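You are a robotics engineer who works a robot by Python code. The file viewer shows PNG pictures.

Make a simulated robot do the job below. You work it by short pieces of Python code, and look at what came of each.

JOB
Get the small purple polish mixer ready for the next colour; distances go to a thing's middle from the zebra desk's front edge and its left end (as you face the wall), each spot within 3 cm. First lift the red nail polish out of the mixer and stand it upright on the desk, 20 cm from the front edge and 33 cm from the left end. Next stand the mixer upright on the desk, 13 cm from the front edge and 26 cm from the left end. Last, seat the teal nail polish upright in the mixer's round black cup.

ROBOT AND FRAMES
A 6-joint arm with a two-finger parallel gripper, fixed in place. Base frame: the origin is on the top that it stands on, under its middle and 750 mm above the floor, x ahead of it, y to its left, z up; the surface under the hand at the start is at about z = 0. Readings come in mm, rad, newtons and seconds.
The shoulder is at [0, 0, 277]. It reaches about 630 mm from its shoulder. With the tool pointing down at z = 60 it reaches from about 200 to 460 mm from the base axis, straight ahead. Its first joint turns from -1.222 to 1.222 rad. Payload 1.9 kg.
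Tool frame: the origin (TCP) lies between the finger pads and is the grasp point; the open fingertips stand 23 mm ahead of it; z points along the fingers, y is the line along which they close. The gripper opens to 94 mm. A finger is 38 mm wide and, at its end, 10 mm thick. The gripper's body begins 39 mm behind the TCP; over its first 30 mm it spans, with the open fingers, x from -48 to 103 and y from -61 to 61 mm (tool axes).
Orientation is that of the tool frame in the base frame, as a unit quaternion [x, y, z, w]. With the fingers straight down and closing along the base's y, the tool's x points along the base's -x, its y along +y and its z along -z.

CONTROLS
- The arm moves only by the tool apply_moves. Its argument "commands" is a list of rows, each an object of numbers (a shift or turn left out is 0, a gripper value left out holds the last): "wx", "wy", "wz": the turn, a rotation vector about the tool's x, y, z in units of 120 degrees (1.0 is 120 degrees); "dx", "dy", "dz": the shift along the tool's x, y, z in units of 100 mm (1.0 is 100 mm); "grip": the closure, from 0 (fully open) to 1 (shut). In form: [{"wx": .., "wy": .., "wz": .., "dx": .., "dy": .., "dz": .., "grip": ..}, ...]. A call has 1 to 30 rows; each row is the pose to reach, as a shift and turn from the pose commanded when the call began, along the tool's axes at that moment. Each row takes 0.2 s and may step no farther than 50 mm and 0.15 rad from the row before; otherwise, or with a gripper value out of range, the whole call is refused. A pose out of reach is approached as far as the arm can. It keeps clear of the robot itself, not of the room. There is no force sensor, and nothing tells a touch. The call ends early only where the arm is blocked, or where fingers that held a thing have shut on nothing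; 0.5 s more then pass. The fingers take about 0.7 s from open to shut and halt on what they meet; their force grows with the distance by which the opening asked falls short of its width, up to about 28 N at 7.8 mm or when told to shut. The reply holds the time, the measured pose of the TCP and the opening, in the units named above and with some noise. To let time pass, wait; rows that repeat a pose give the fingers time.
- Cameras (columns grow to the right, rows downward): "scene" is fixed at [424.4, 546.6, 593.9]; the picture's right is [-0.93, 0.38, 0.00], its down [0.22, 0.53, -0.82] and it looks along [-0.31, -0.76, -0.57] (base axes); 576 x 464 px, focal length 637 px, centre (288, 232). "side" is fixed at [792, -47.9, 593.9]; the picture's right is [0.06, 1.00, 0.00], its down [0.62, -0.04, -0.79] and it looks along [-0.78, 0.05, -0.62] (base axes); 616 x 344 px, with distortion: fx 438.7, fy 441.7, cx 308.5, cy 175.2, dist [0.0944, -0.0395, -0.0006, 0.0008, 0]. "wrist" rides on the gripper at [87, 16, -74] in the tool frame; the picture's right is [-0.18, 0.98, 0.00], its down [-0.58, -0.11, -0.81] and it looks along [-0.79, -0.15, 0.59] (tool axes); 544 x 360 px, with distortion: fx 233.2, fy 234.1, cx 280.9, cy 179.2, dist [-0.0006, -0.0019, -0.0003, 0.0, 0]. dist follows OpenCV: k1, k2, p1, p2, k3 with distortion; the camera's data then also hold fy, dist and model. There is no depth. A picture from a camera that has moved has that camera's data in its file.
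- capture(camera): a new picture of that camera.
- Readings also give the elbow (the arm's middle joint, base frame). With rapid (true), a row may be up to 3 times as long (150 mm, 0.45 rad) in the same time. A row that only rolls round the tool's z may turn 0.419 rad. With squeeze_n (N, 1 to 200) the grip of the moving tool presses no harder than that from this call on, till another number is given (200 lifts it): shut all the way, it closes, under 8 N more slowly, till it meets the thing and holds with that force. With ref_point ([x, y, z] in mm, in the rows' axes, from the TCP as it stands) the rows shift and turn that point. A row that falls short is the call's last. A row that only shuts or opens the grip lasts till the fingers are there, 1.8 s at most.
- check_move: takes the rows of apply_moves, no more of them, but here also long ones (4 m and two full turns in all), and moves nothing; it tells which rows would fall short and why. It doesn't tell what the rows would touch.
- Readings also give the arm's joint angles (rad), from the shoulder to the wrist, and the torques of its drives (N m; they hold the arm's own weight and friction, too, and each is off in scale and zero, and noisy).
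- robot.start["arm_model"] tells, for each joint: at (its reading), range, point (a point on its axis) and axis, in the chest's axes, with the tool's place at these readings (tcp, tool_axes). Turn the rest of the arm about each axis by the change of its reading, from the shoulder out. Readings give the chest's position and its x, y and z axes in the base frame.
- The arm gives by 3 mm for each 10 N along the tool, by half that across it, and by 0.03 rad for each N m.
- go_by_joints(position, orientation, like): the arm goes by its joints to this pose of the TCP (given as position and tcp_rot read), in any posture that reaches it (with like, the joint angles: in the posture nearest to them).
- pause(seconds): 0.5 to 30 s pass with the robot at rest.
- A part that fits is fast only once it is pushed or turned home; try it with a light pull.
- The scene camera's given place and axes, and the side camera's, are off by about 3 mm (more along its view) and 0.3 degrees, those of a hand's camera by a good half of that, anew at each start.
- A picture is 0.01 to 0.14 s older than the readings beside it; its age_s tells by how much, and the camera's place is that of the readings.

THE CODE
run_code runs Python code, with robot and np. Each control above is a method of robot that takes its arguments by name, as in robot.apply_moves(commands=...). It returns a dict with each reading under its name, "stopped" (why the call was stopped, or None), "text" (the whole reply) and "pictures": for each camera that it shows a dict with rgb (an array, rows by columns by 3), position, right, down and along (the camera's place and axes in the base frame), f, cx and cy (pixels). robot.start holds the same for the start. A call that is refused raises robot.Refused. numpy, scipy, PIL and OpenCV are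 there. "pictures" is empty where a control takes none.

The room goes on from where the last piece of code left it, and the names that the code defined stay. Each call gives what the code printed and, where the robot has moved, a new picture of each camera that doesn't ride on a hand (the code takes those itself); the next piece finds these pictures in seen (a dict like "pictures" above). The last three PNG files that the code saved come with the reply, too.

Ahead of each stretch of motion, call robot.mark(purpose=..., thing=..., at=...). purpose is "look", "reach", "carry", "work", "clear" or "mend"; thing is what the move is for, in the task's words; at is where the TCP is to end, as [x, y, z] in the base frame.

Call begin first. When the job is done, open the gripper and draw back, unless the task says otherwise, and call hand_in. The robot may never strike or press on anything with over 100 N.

Request:
begin()

```text
The code runs in /workdir/runs/start0.
time: 0.0
position: [283.3, 84.1, 317.5]
tcp_rot: [0.0, 1.0, 0.0, 0.0]
gripper_width: 94.2
joint angles: [-0.283, 0.279, 0.0, 1.571, -0.447, 1.534, -0.166]
joint torques: [-0.35, -4.41, -0.02, -2.43, 0.0, 0.04, -0.01]
elbow: [88.8, 28.6, 517.2]
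chest position: [0.0, 0.3, 276.6]
chest axes: [[1.0, -0.0004, 0.0], [0.0004, 1.0, 0.0], [0.0, 0.0, 1.0]]
at 0 s; pictures: scene, side
```

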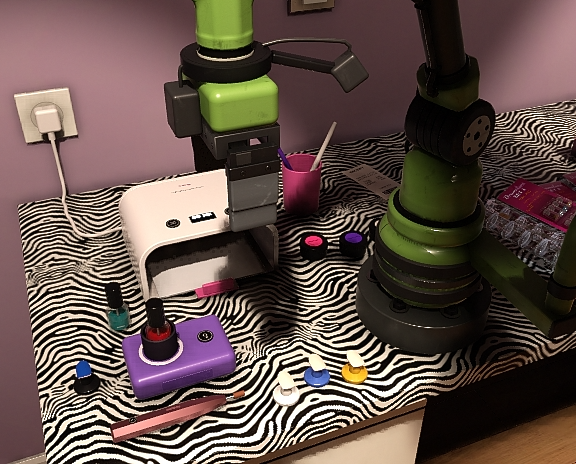

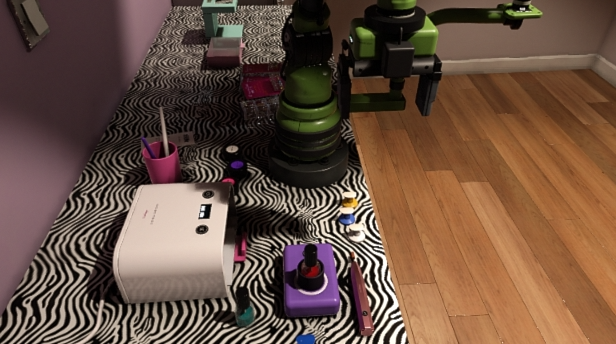

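```python
from PIL import Image
import cv2
print(robot.start.keys())
print(robot.start['text'])
print(robot.start['arm_model'])
P={}
for c in ['scene','side','wrist']:
    r=robot.capture(camera=c)
    p=r['pictures'][c]; P[c]=p
    print(c,{k:v for k,v in p.items() if k!='rgb'})
    Image.fromarray(p['rgb']).resize((p['rgb'].shape[1]*3,p['rgb'].shape[0]*3),Image.LANCZOS).save(c+'0.png')
```

```text
dict_keys(['stopped', 'text', 'time', 'position', 'tcp_rot', 'gripper_width', 'joint angles', 'joint torques', 'elbow', 'chest position', 'chest axes', 'pictures', 'arm_model'])
time: 0.0
position: [283.3, 84.1, 317.5]
tcp_rot: [0.0, 1.0, 0.0, 0.0]
gripper_width: 94.2
joint angles: [-0.283, 0.279, 0.0, 1.571, -0.447, 1.534, -0.166]
joint torques: [-0.35, -4.41, -0.02, -2.43, 0.0, 0.04, -0.01]
elbow: [88.8, 28.6, 517.2]
chest position: [0.0, 0.3, 276.6]
chest axes: [[1.0, -0.0004, 0.0], [0.0004, 1.0, 0.0], [0.0, 0.0, 1.0]]
{'at': [-0.28309, 0.28013, 0.0, 1.57062, -0.4475, 1.53467, -0.1665], 'range': [[-1.18682, 1.18682], [-1.46608, 2.05949], [0.0, 0.0], [0.03491, 2.56563], [-2.86234, 2.86234], [-2.86234, 2.86234], [-3.00197, 3.00197]], 'point': [[0.0, 0.0, -107.0], [0.0, 0.0, 0.0], [20.5, 6.0, 74.3], [90.8, 26.4, 240.9], [157.1, 45.7, 246.4], [284.1, 82.7, 208.3], [284.1, 82.8, 148.3]], 'axis': [[0.0, 0.0, -1.0], [-0.2794, 0.9602, 0.0], [0.0, 0.0, 0.0], [-0.2794, 0.9602, 0.0], [0.9228, 0.2685, -0.2763], [0.1441, 0.855, -0.4983], [0.0004, 0.0021, -1.0]], 'slides': [False, False, False, False, False, False, False], 'tcp': [284.1, 83.0, 41.3], 'tool_axes': [[-1.0, 0.0004, -0.0004], [0.0004, 1.0, 0.0021], [0.0004, 0.0021, -1.0]]}
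scene {'position': array([424.4, 546.6, 593.9]), 'right': array([-0.9263,  0.3767,  0.    ]), 'down': array([ 0.2166,  0.5327, -0.8181]), 'along': array([-0.3082, -0.7579, -0.575 ]), 'f': 637.4, 'cx': 288.0, 'cy': 232.0, 'age_s': 0.043}
side {'position': array([792. , -47.9, 593.9]), 'right': array([0.0633, 0.998 , 0.    ]), 'down': array([ 0.6169, -0.0391, -0.786 ]), 'along': array([-0.7845,  0.0497, -0.6182]), 'f': 438.7, 'cx': 308.5, 'cy': 175.2, 'fy': 441.7, 'dist': array([ 0.0944, -0.0395, -0.0006,  0.0008,  0.    ]), 'model': 'radial', 'age_s': 0.024}
wrist {'position': array([196.9,  98.7, 391.4]), 'right': array([0.1843, 0.9829, 0.003 ]), 'down': array([ 0.5823, -0.1116,  0.8053]), 'along': array([ 0.7918, -0.1466, -0.5928]), 'f': 233.2, 'cx': 280.9, 'cy': 179.2, 'fy': 234.1, 'dist': array([-0.0006, -0.0019, -0.0003,  0.    ,  0.    ]), 'model': 'radial', 'age_s': 0.03}
at 0 s; pictures: scene0.png, side0.png, wrist0.png
```

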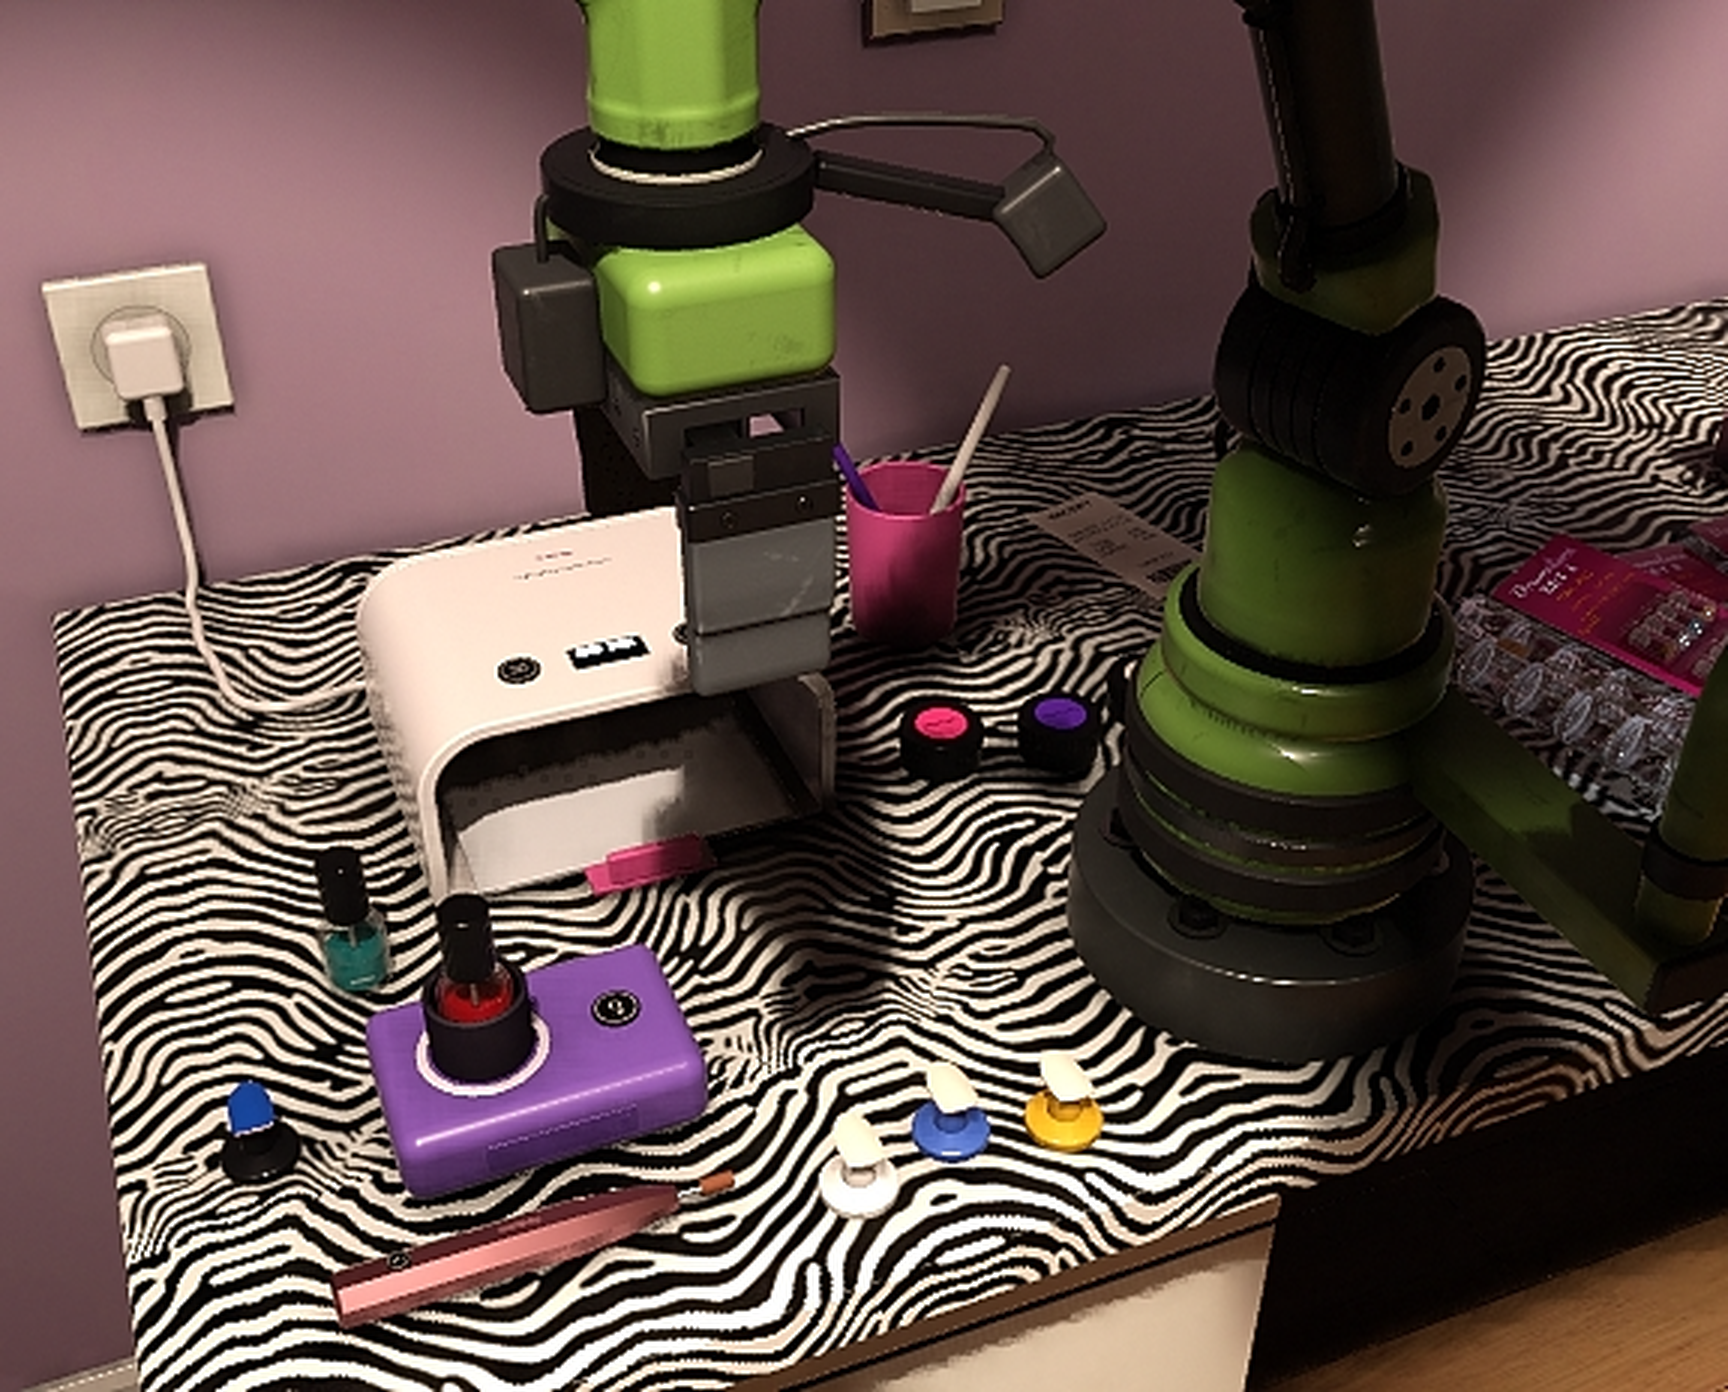

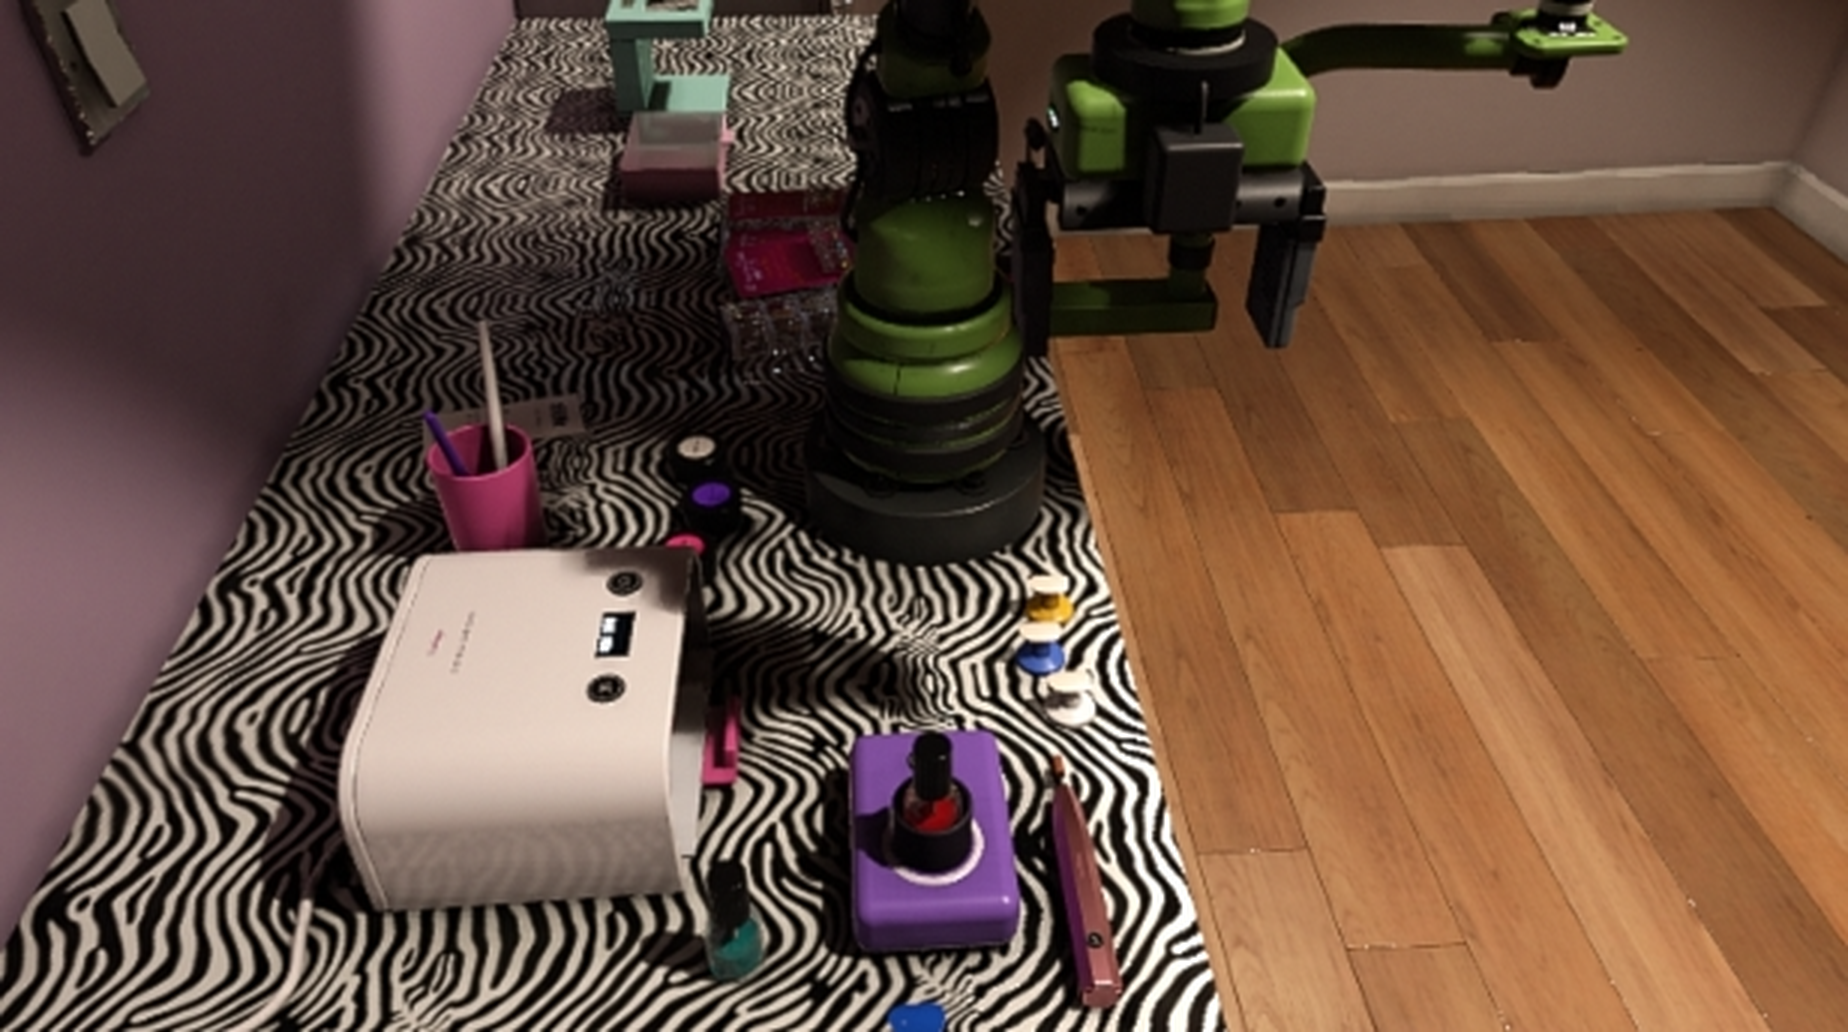

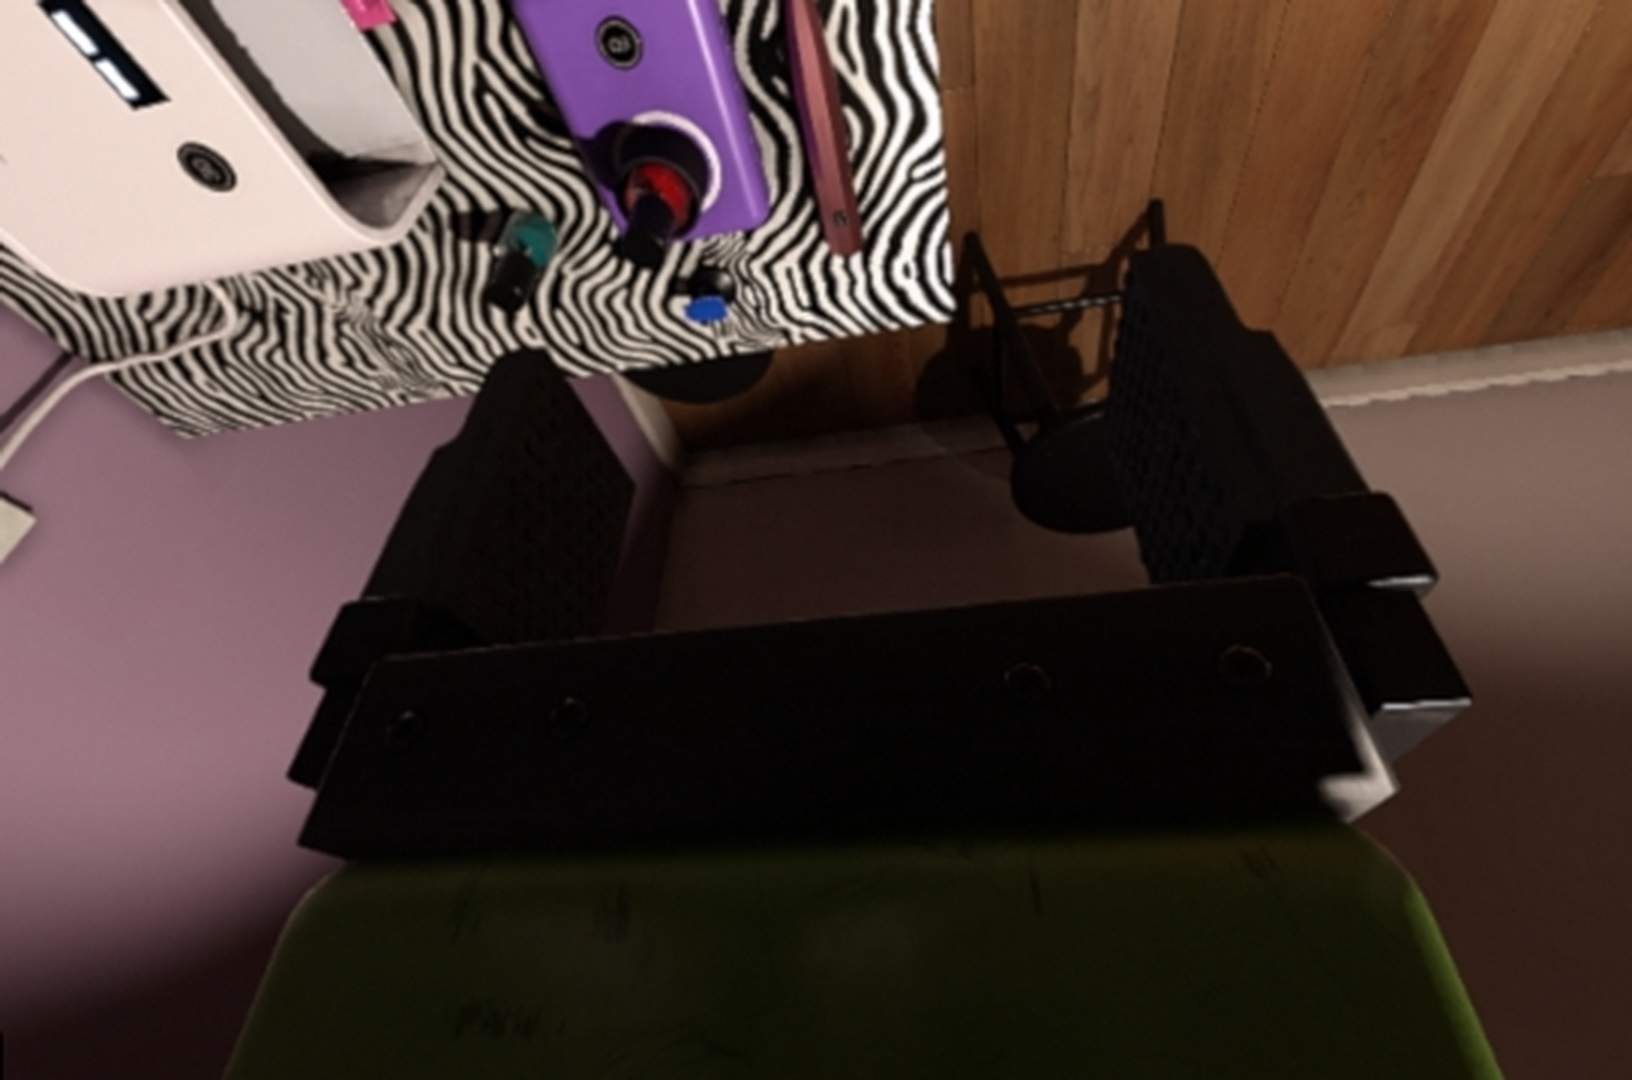

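```python
def ray(p,u,v):
    K=np.array([[p['f'],0,p['cx']],[0,p.get('fy',p['f']),p['cy']],[0,0,1.]])
    d=np.array(p.get('dist',np.zeros(5)),float)
    x,y=cv2.undistortPoints(np.array([[[u,v]]],float),K,d)[0,0]
    r=p['along']+x*p['right']+y*p['down']
    return np.array(p['position'],float),r/np.linalg.norm(r)
def onz(p,u,v,z=0):
    o,r=ray(p,u,v); return o+r*(z-o[2])/r[2]
def proj(p,X):
    X=np.atleast_2d(X).astype(float)-p['position']
    c=np.stack([X@p['right'],X@p['down'],X@p['along']],1)
    K=np.array([[p['f'],0,p['cx']],[0,p.get('fy',p['f']),p['cy']],[0,0,1.]])
    d=np.array(p.get('dist',np.zeros(5)),float)
    return cv2.projectPoints(c,np.zeros(3),np.zeros(3),K,d)[0][:,0]
def tri(obs):
    A=np.zeros((3,3));b=np.zeros(3)
    rs=[ray(*o) for o in obs]
    for o,r in rs:
        M=np.eye(3)-np.outer(r,r);A+=M;b+=M@o
    X=np.linalg.solve(A,b)
    return X.round(1),[round(float(np.linalg.norm(np.cross(X-o,r))),1) for o,r in rs]
def s3(u,v): return (u+.5)/3-.5,(v+.5)/3-.5
np.set_printoptions(suppress=True,precision=2)
sc,sd,wr=P['scene'],P['side'],P['wrist']
print('left end scene',[onz(sc,*s3(*q)) for q in [(52,613),(90,925),(140,1390)]])
print('front scene',[onz(sc,*s3(*q)) for q in [(735,1388),(1275,1196),(1727,1037)]])
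print('front side',[onz(sd,*s3(*q)) for q in [(1222,1030),(1135,680),(1055,370)]])
print('wrist',[onz(wr,*s3(*q)) for q in [(953,320),(933,5),(185,436),(620,372)]])
def crop(p,box,s,name,pts=None,gain=1.0):
    im=Image.fromarray(p['rgb']).crop(box).resize(((box[2]-box[0])*s,(box[3]-box[1])*s),Image.BICUBIC)
    a=np.array(im).astype(float)
    a=(255*(a/255)**(1/gain)).astype(np.uint8).copy()
    for x in range((box[0]//10+1)*10,box[2],10):
        X=int((x-box[0]+.5)*s); cv2.line(a,(X,0),(X,8),(0,255,255),1); cv2.putText(a,str(x),(X-12,20),0,.4,(0,255,255),1)
    for y in range((box[1]//10+1)*10,box[3],10):
        Y=int((y-box[1]+.5)*s); cv2.line(a,(0,Y),(8,Y),(0,255,255),1); cv2.putText(a,str(y),(10,Y+4),0,.4,(0,255,255),1)
    if pts is not None:
        for u,v in proj(p,pts):
            cv2.circle(a,(int(round((u-box[0]+.5)*s)),int(round((v-box[1]+.5)*s))),1,(0,255,0),-1)
    Image.fromarray(a).save(name)
def avg(c,n=8):
    ps=[robot.capture(camera=c)['pictures'][c] for i in range(n)]
    p=dict(ps[-1]); p['rgb']=np.mean([q['rgb'] for q in ps],0).round().astype(np.uint8)
    for k in ['position','right','down','along']: p[k]=np.mean([q[k] for q in ps],0)
    return p
sc,sd,wr=avg('scene'),avg('side'),avg('wrist')
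crop(sc,(90,270,250,410),8,'a.png',gain=1.6)
crop(sd,(220,225,380,344),8,'b.png',gain=1.6)
crop(wr,(140,0,300,120),8,'c.png',gain=1.6)
```

```text
left end scene [array([ 508.26, -490.63,    0.  ]), array([ 506.57, -201.4 ,    0.  ]), array([507.2 ,  64.34,   0.  ])]
front scene [array([310.51, 143.44,   0.  ]), array([ 85.24, 141.28,   0.  ]), array([-142.12,  139.9 ,    0.  ])]
front side [array([440.48, 118.41,   0.  ]), array([202.74, 121.91,   0.  ]), array([-169.73,  123.29,    0.  ])]
wrist [array([493.78, 118.05,   0.  ]), array([318.03, 119.42,   0.  ]), array([ 489.28, -481.64,    0.  ]), array([ 493.54, -117.97,    0.  ])]
at 0 s; pictures: a.png, b.png, c.png
```

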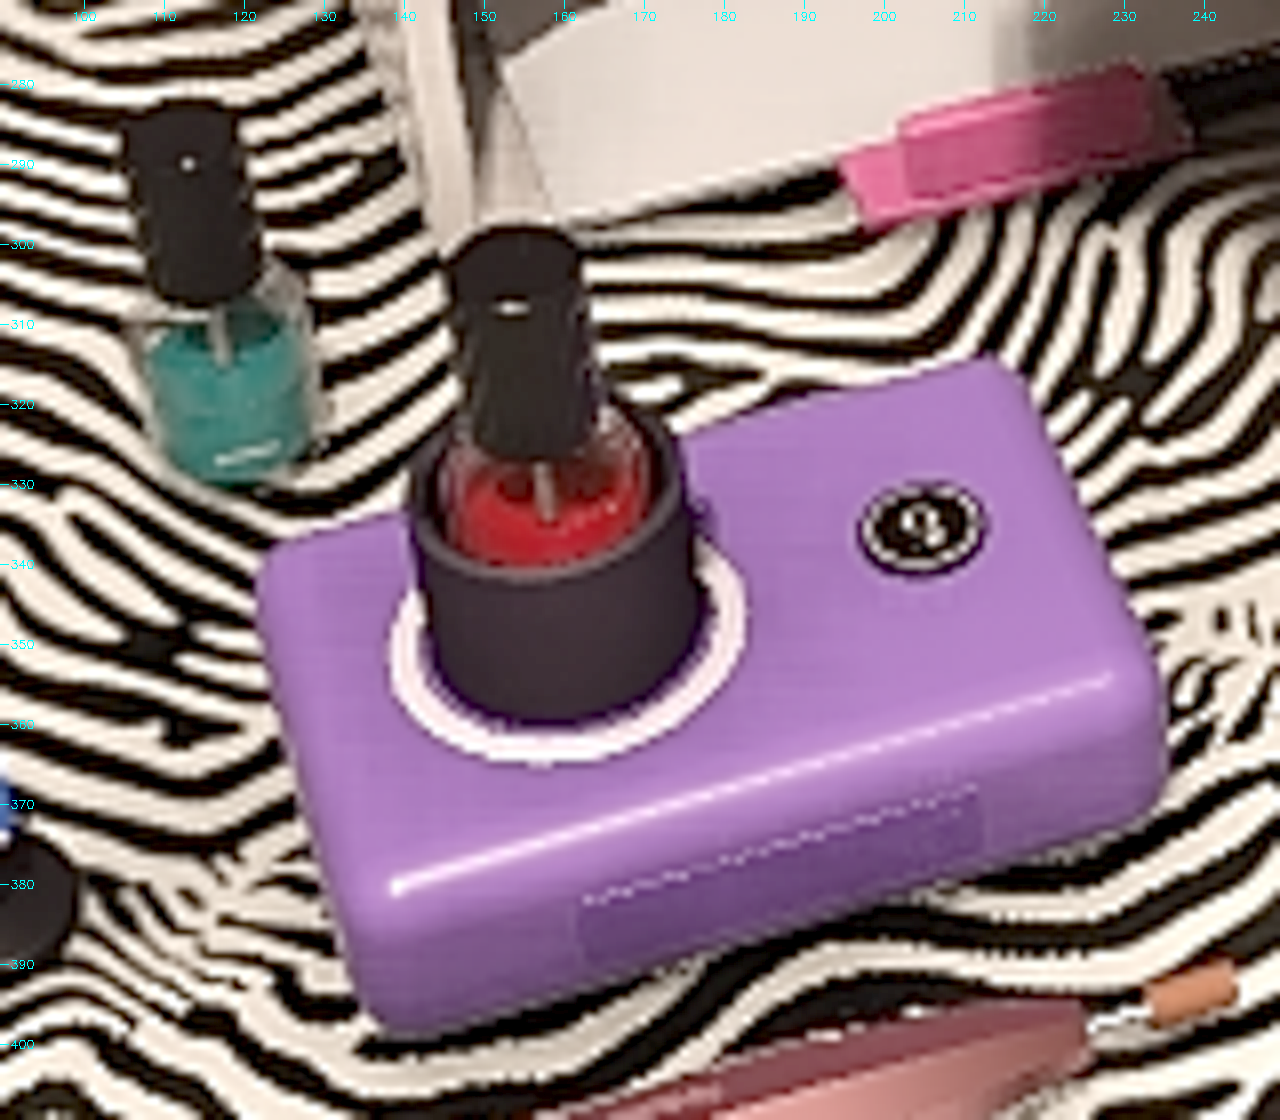

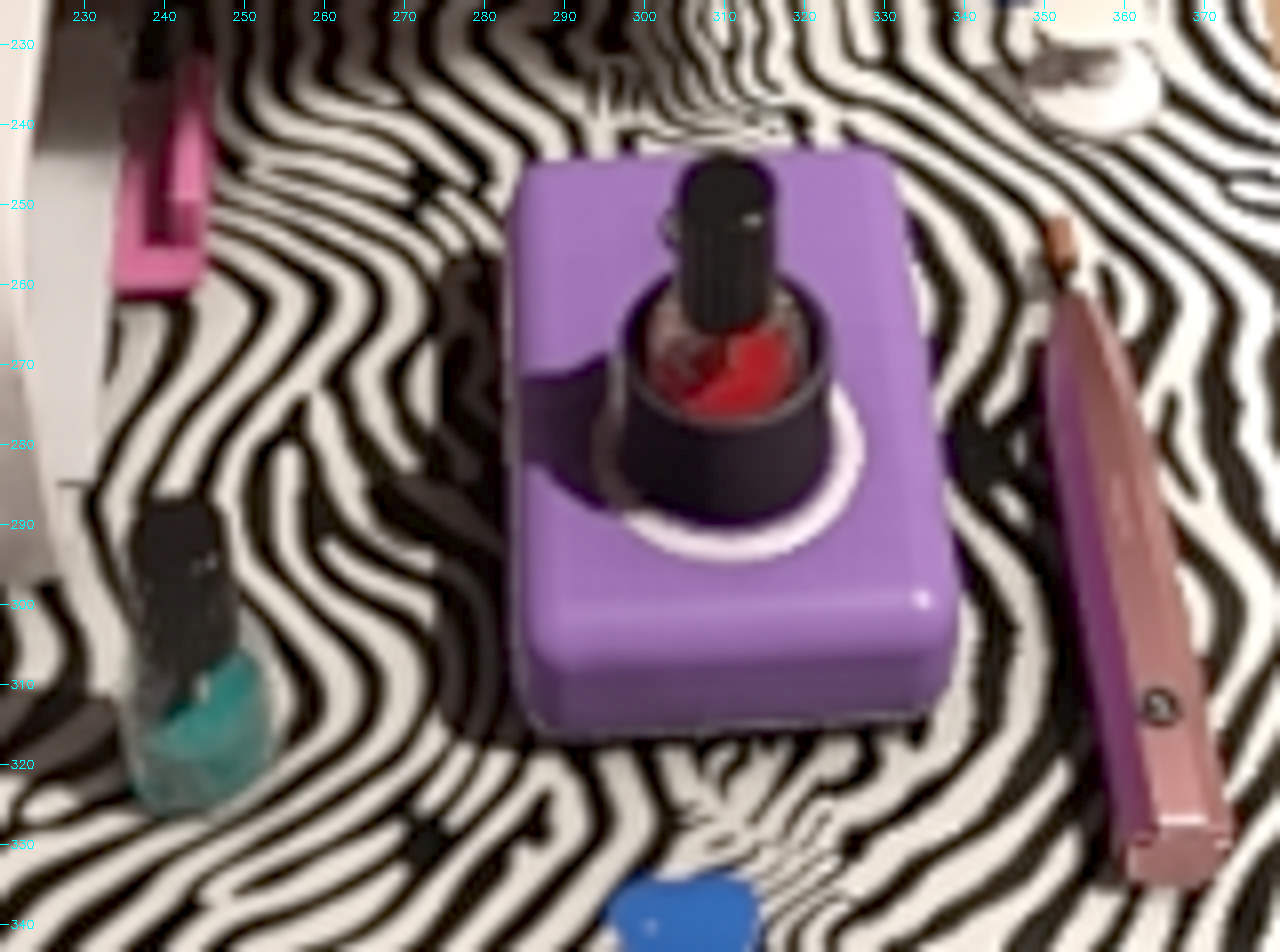

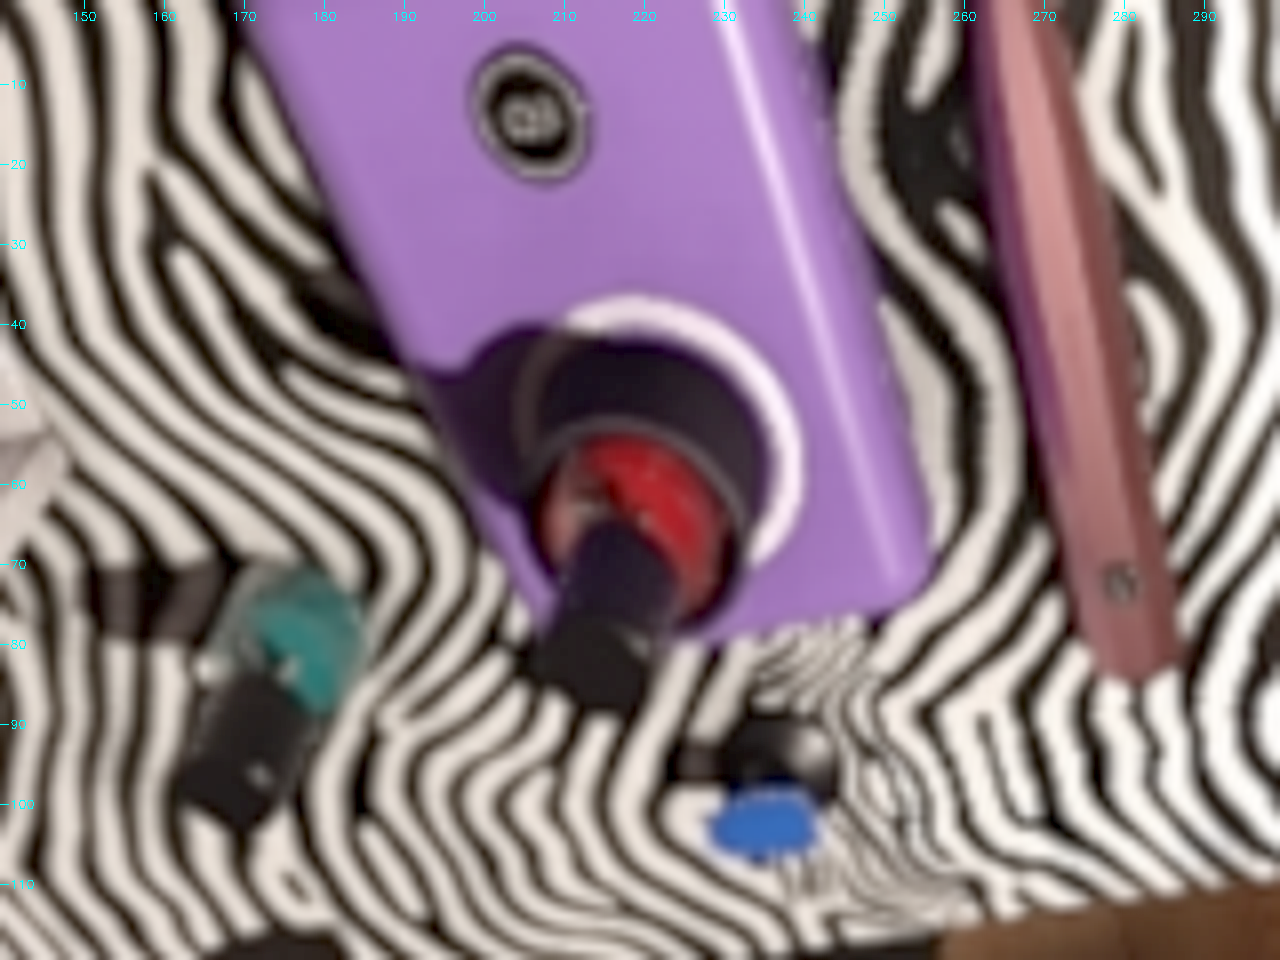

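```python
def cs(box,s,X,Y): return box[0]+X/s-.5, box[1]+Y/s-.5
A=lambda X,Y:(sc,*cs((90,270),8,X,Y)); B=lambda X,Y:(sd,*cs((220,225),8,X,Y)); C=lambda X,Y:(wr,*cs((140,0),8,X,Y))
print('button',tri([A(922,527),C(531,114)]))
print('red cap top',tri([A(515,268),B(727,190),C(590,668)]),tri([A(515,268),B(727,190)]))
print('teal cap top',tri([A(180,133),B(175,535),C(222,795)]),tri([A(180,133),B(175,535)]))
print('ring',tri([A(568,640),B(728,452),C(660,440)]),tri([A(568,640),B(728,452)]))
print('drill btn',tri([B(1158,707),C(1120,582)]))
def ortho(p,z=0,x0=60,x1=560,y0=-260,y1=180,s=2):
    xs=np.arange(x1,x0,-1/s); ys=np.arange(y0,y1,1/s)
    X,Y=np.meshgrid(xs,ys)
    uv=proj(p,np.stack([X.ravel(),Y.ravel(),np.full(X.size,z)],1)).reshape(X.shape+(2,)).astype(np.float32)
    a=cv2.remap(p['rgb'],uv[...,0],uv[...,1],cv2.INTER_CUBIC)
    return a
def grid(a,x0=60,x1=560,y0=-260,y1=180,s=2,st=50):
    a=a.copy()
    for x in range((x0//st+1)*st,x1,st):
        X=int((x1-x)*s); cv2.line(a,(X,0),(X,a.shape[0]),(0,255,255),1); cv2.putText(a,str(x),(X+2,14),0,.5,(0,255,0),2)
    for y in range((y0//st+1)*st,y1,st):
        Y=int((y-y0)*s); cv2.line(a,(0,Y),(a.shape[1],Y),(0,255,255),1); cv2.putText(a,str(y),(2,Y-2),0,.5,(0,255,0),2)
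    return a
for p,n in [(sc,'a'),(sd,'b'),(wr,'c')]: Image.fromarray(grid(ortho(p))).save(n+'.png')
```

```text
button (array([300.3, -23.5,  30.1]), [4.4, 4.4])
red cap top (array([353.8, -18.7, 109.6]), [5.8, 3.1, 4.3]) (array([358.1, -16.3, 114.5]), [2.8, 2.8])
teal cap top (array([ 389.9, -121. ,   66.3]), [6.7, 3.1, 4.9]) (array([ 394.7, -117.3,   72.8]), [3.0, 3.0])
ring (array([353.8, -18.2,  35.4]), [6.8, 3.1, 5.0]) (array([358.8, -15.8,  41.7]), [3.2, 3.2])
drill btn (array([400.5,  60.2,  19.1]), [0.9, 0.9])
at 0 s; pictures: a.png, b.png, c.png
```

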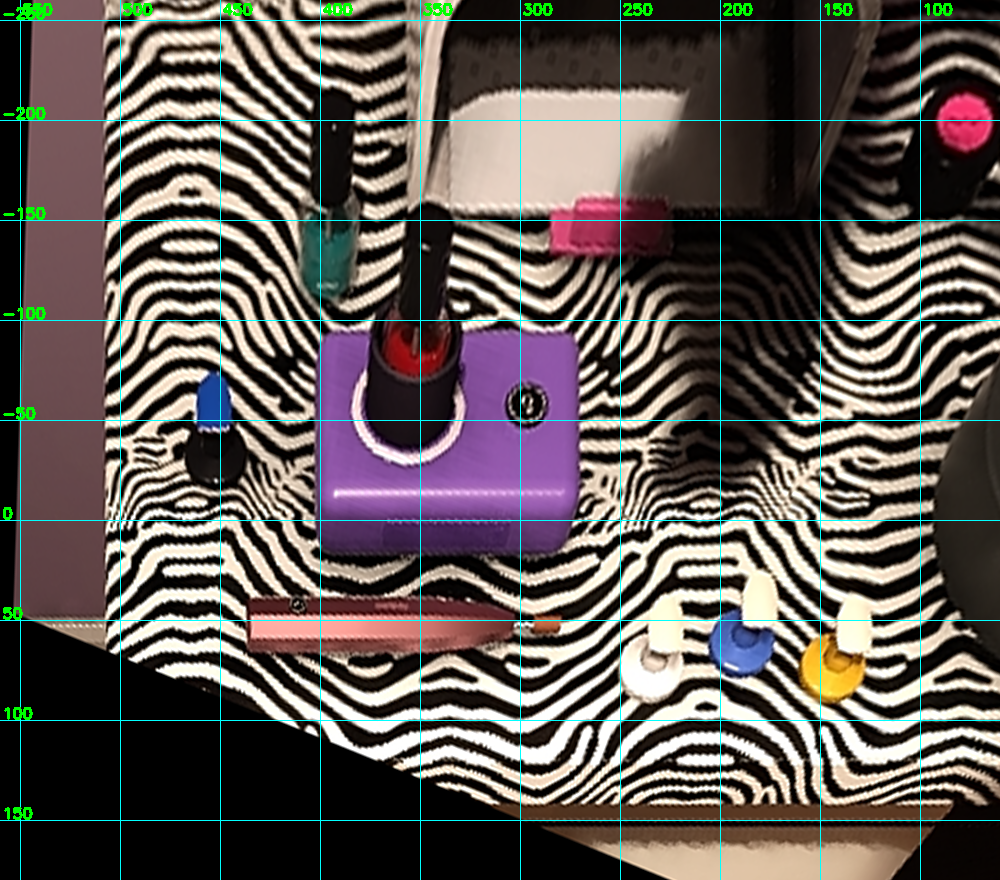

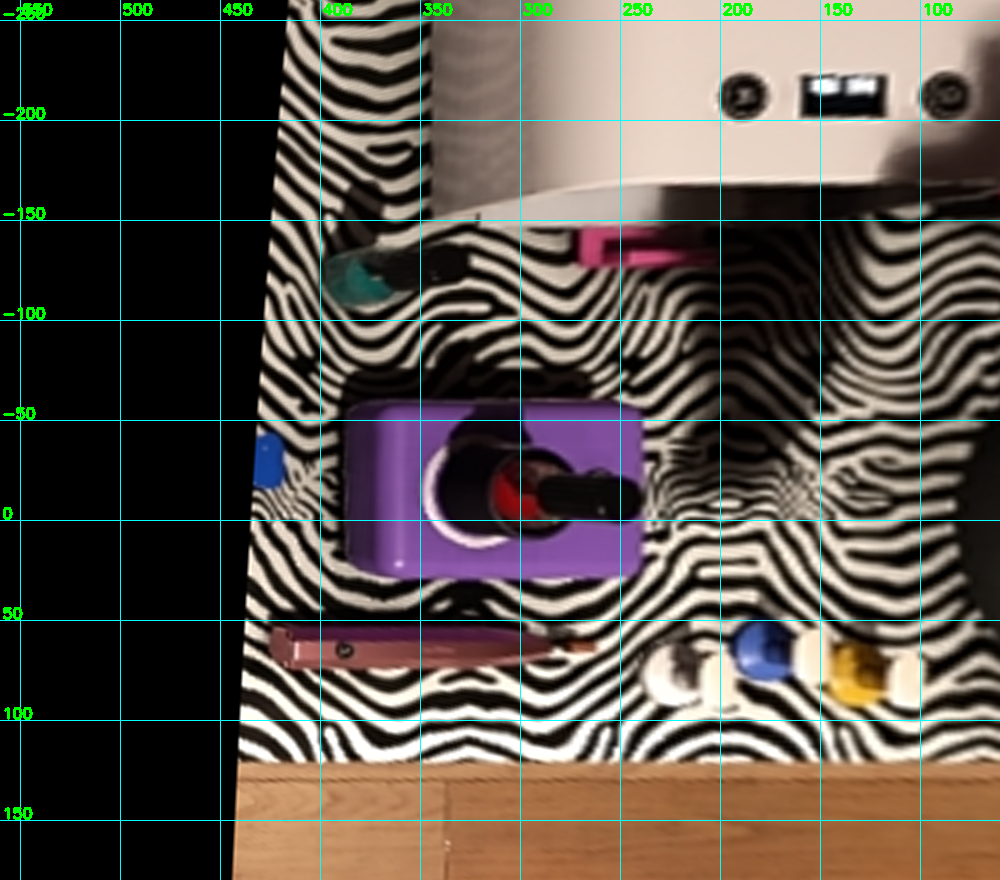

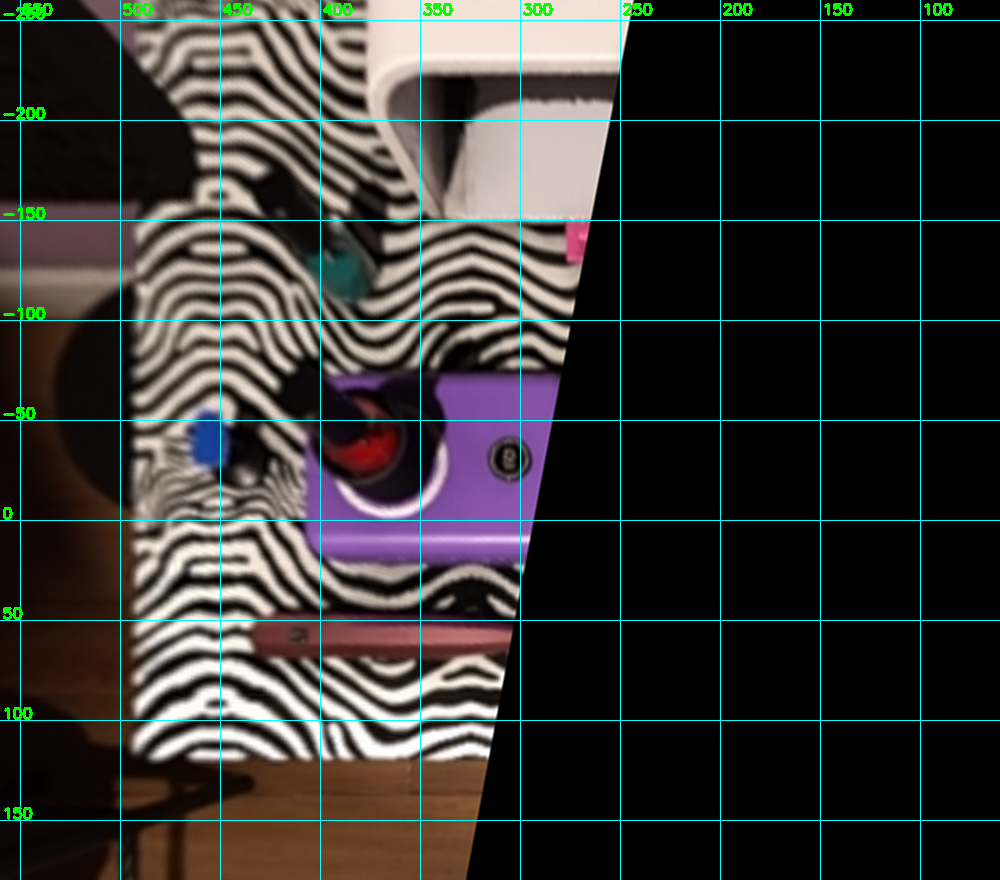

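```python
from scipy.spatial.transform import Rotation as Rot
from scipy.optimize import least_squares
rs=[robot.capture(camera='wrist') for i in range(10)]
print(np.array([r['position'] for r in rs]).mean(0),np.array([r['position'] for r in rs]).std(0),[r['tcp_rot'] for r in rs[:3]])
print(np.array([r['joint angles'] for r in rs]).mean(0))
T0=np.array([r['position'] for r in rs]).mean(0)
pts=[T0+np.array([sx*19,sy*yy,-23]) for sx in(-1,1) for sy in (-1,1) for yy in (47,57)]
th=np.linspace(0,2*np.pi,72)
base=[[85*np.cos(t),85*np.sin(t),0] for t in th]
crop(sc,(180,130,320,250),8,'a.png',pts=np.array(pts),gain=1.8)
crop(sd,(325,30,465,130),8,'b.png',pts=np.array(pts),gain=1.8)
crop(sc,(340,200,510,370),6,'c.png',pts=np.array(base),gain=2)
```

```text
Traceback (most recent call last):
  File "code4", line 5, in <module>
    print(np.array([r['position'] for r in rs]).mean(0),np.array([r['position'] for r in rs]).std(0),[r['tcp_rot'] for r in rs[:3]])
                    ~^^^^^^^^^^^^
KeyError: 'position'
at 0 s; pictures: none, as the robot has not moved
```

```python
print(rs[0].keys(), rs[0]['text'])
print(np.array([r['pictures']['wrist']['position'] for r in rs]))
T0=np.array(robot.start['position'])
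pts=[T0+np.array([sx*19,sy*yy,-23]) for sx in(-1,1) for sy in (-1,1) for yy in (47,57)]
th=np.linspace(0,2*np.pi,72)
base=[[85*np.cos(t),85*np.sin(t),0] for t in th]
crop(sc,(180,130,320,250),8,'a.png',pts=np.array(pts),gain=1.8)
crop(sd,(325,30,465,130),8,'b.png',pts=np.array(pts),gain=1.8)
crop(sc,(340,200,510,370),6,'c.png',pts=np.array(base),gain=2)
```

```text
dict_keys(['stopped', 'text', 'taken', 'pictures']) taken
[[196.9  98.7 391.4]
 [196.9  98.7 391.4]
 [196.9  98.7 391.4]
 [196.9  98.7 391.4]
 [196.9  98.7 391.4]
 [196.9  98.7 391.4]
 [196.9  98.7 391.4]
 [196.9  98.7 391.4]
 [196.9  98.7 391.4]
 [196.9  98.7 391.4]]
at 0 s; pictures: a.png, b.png, c.png
```

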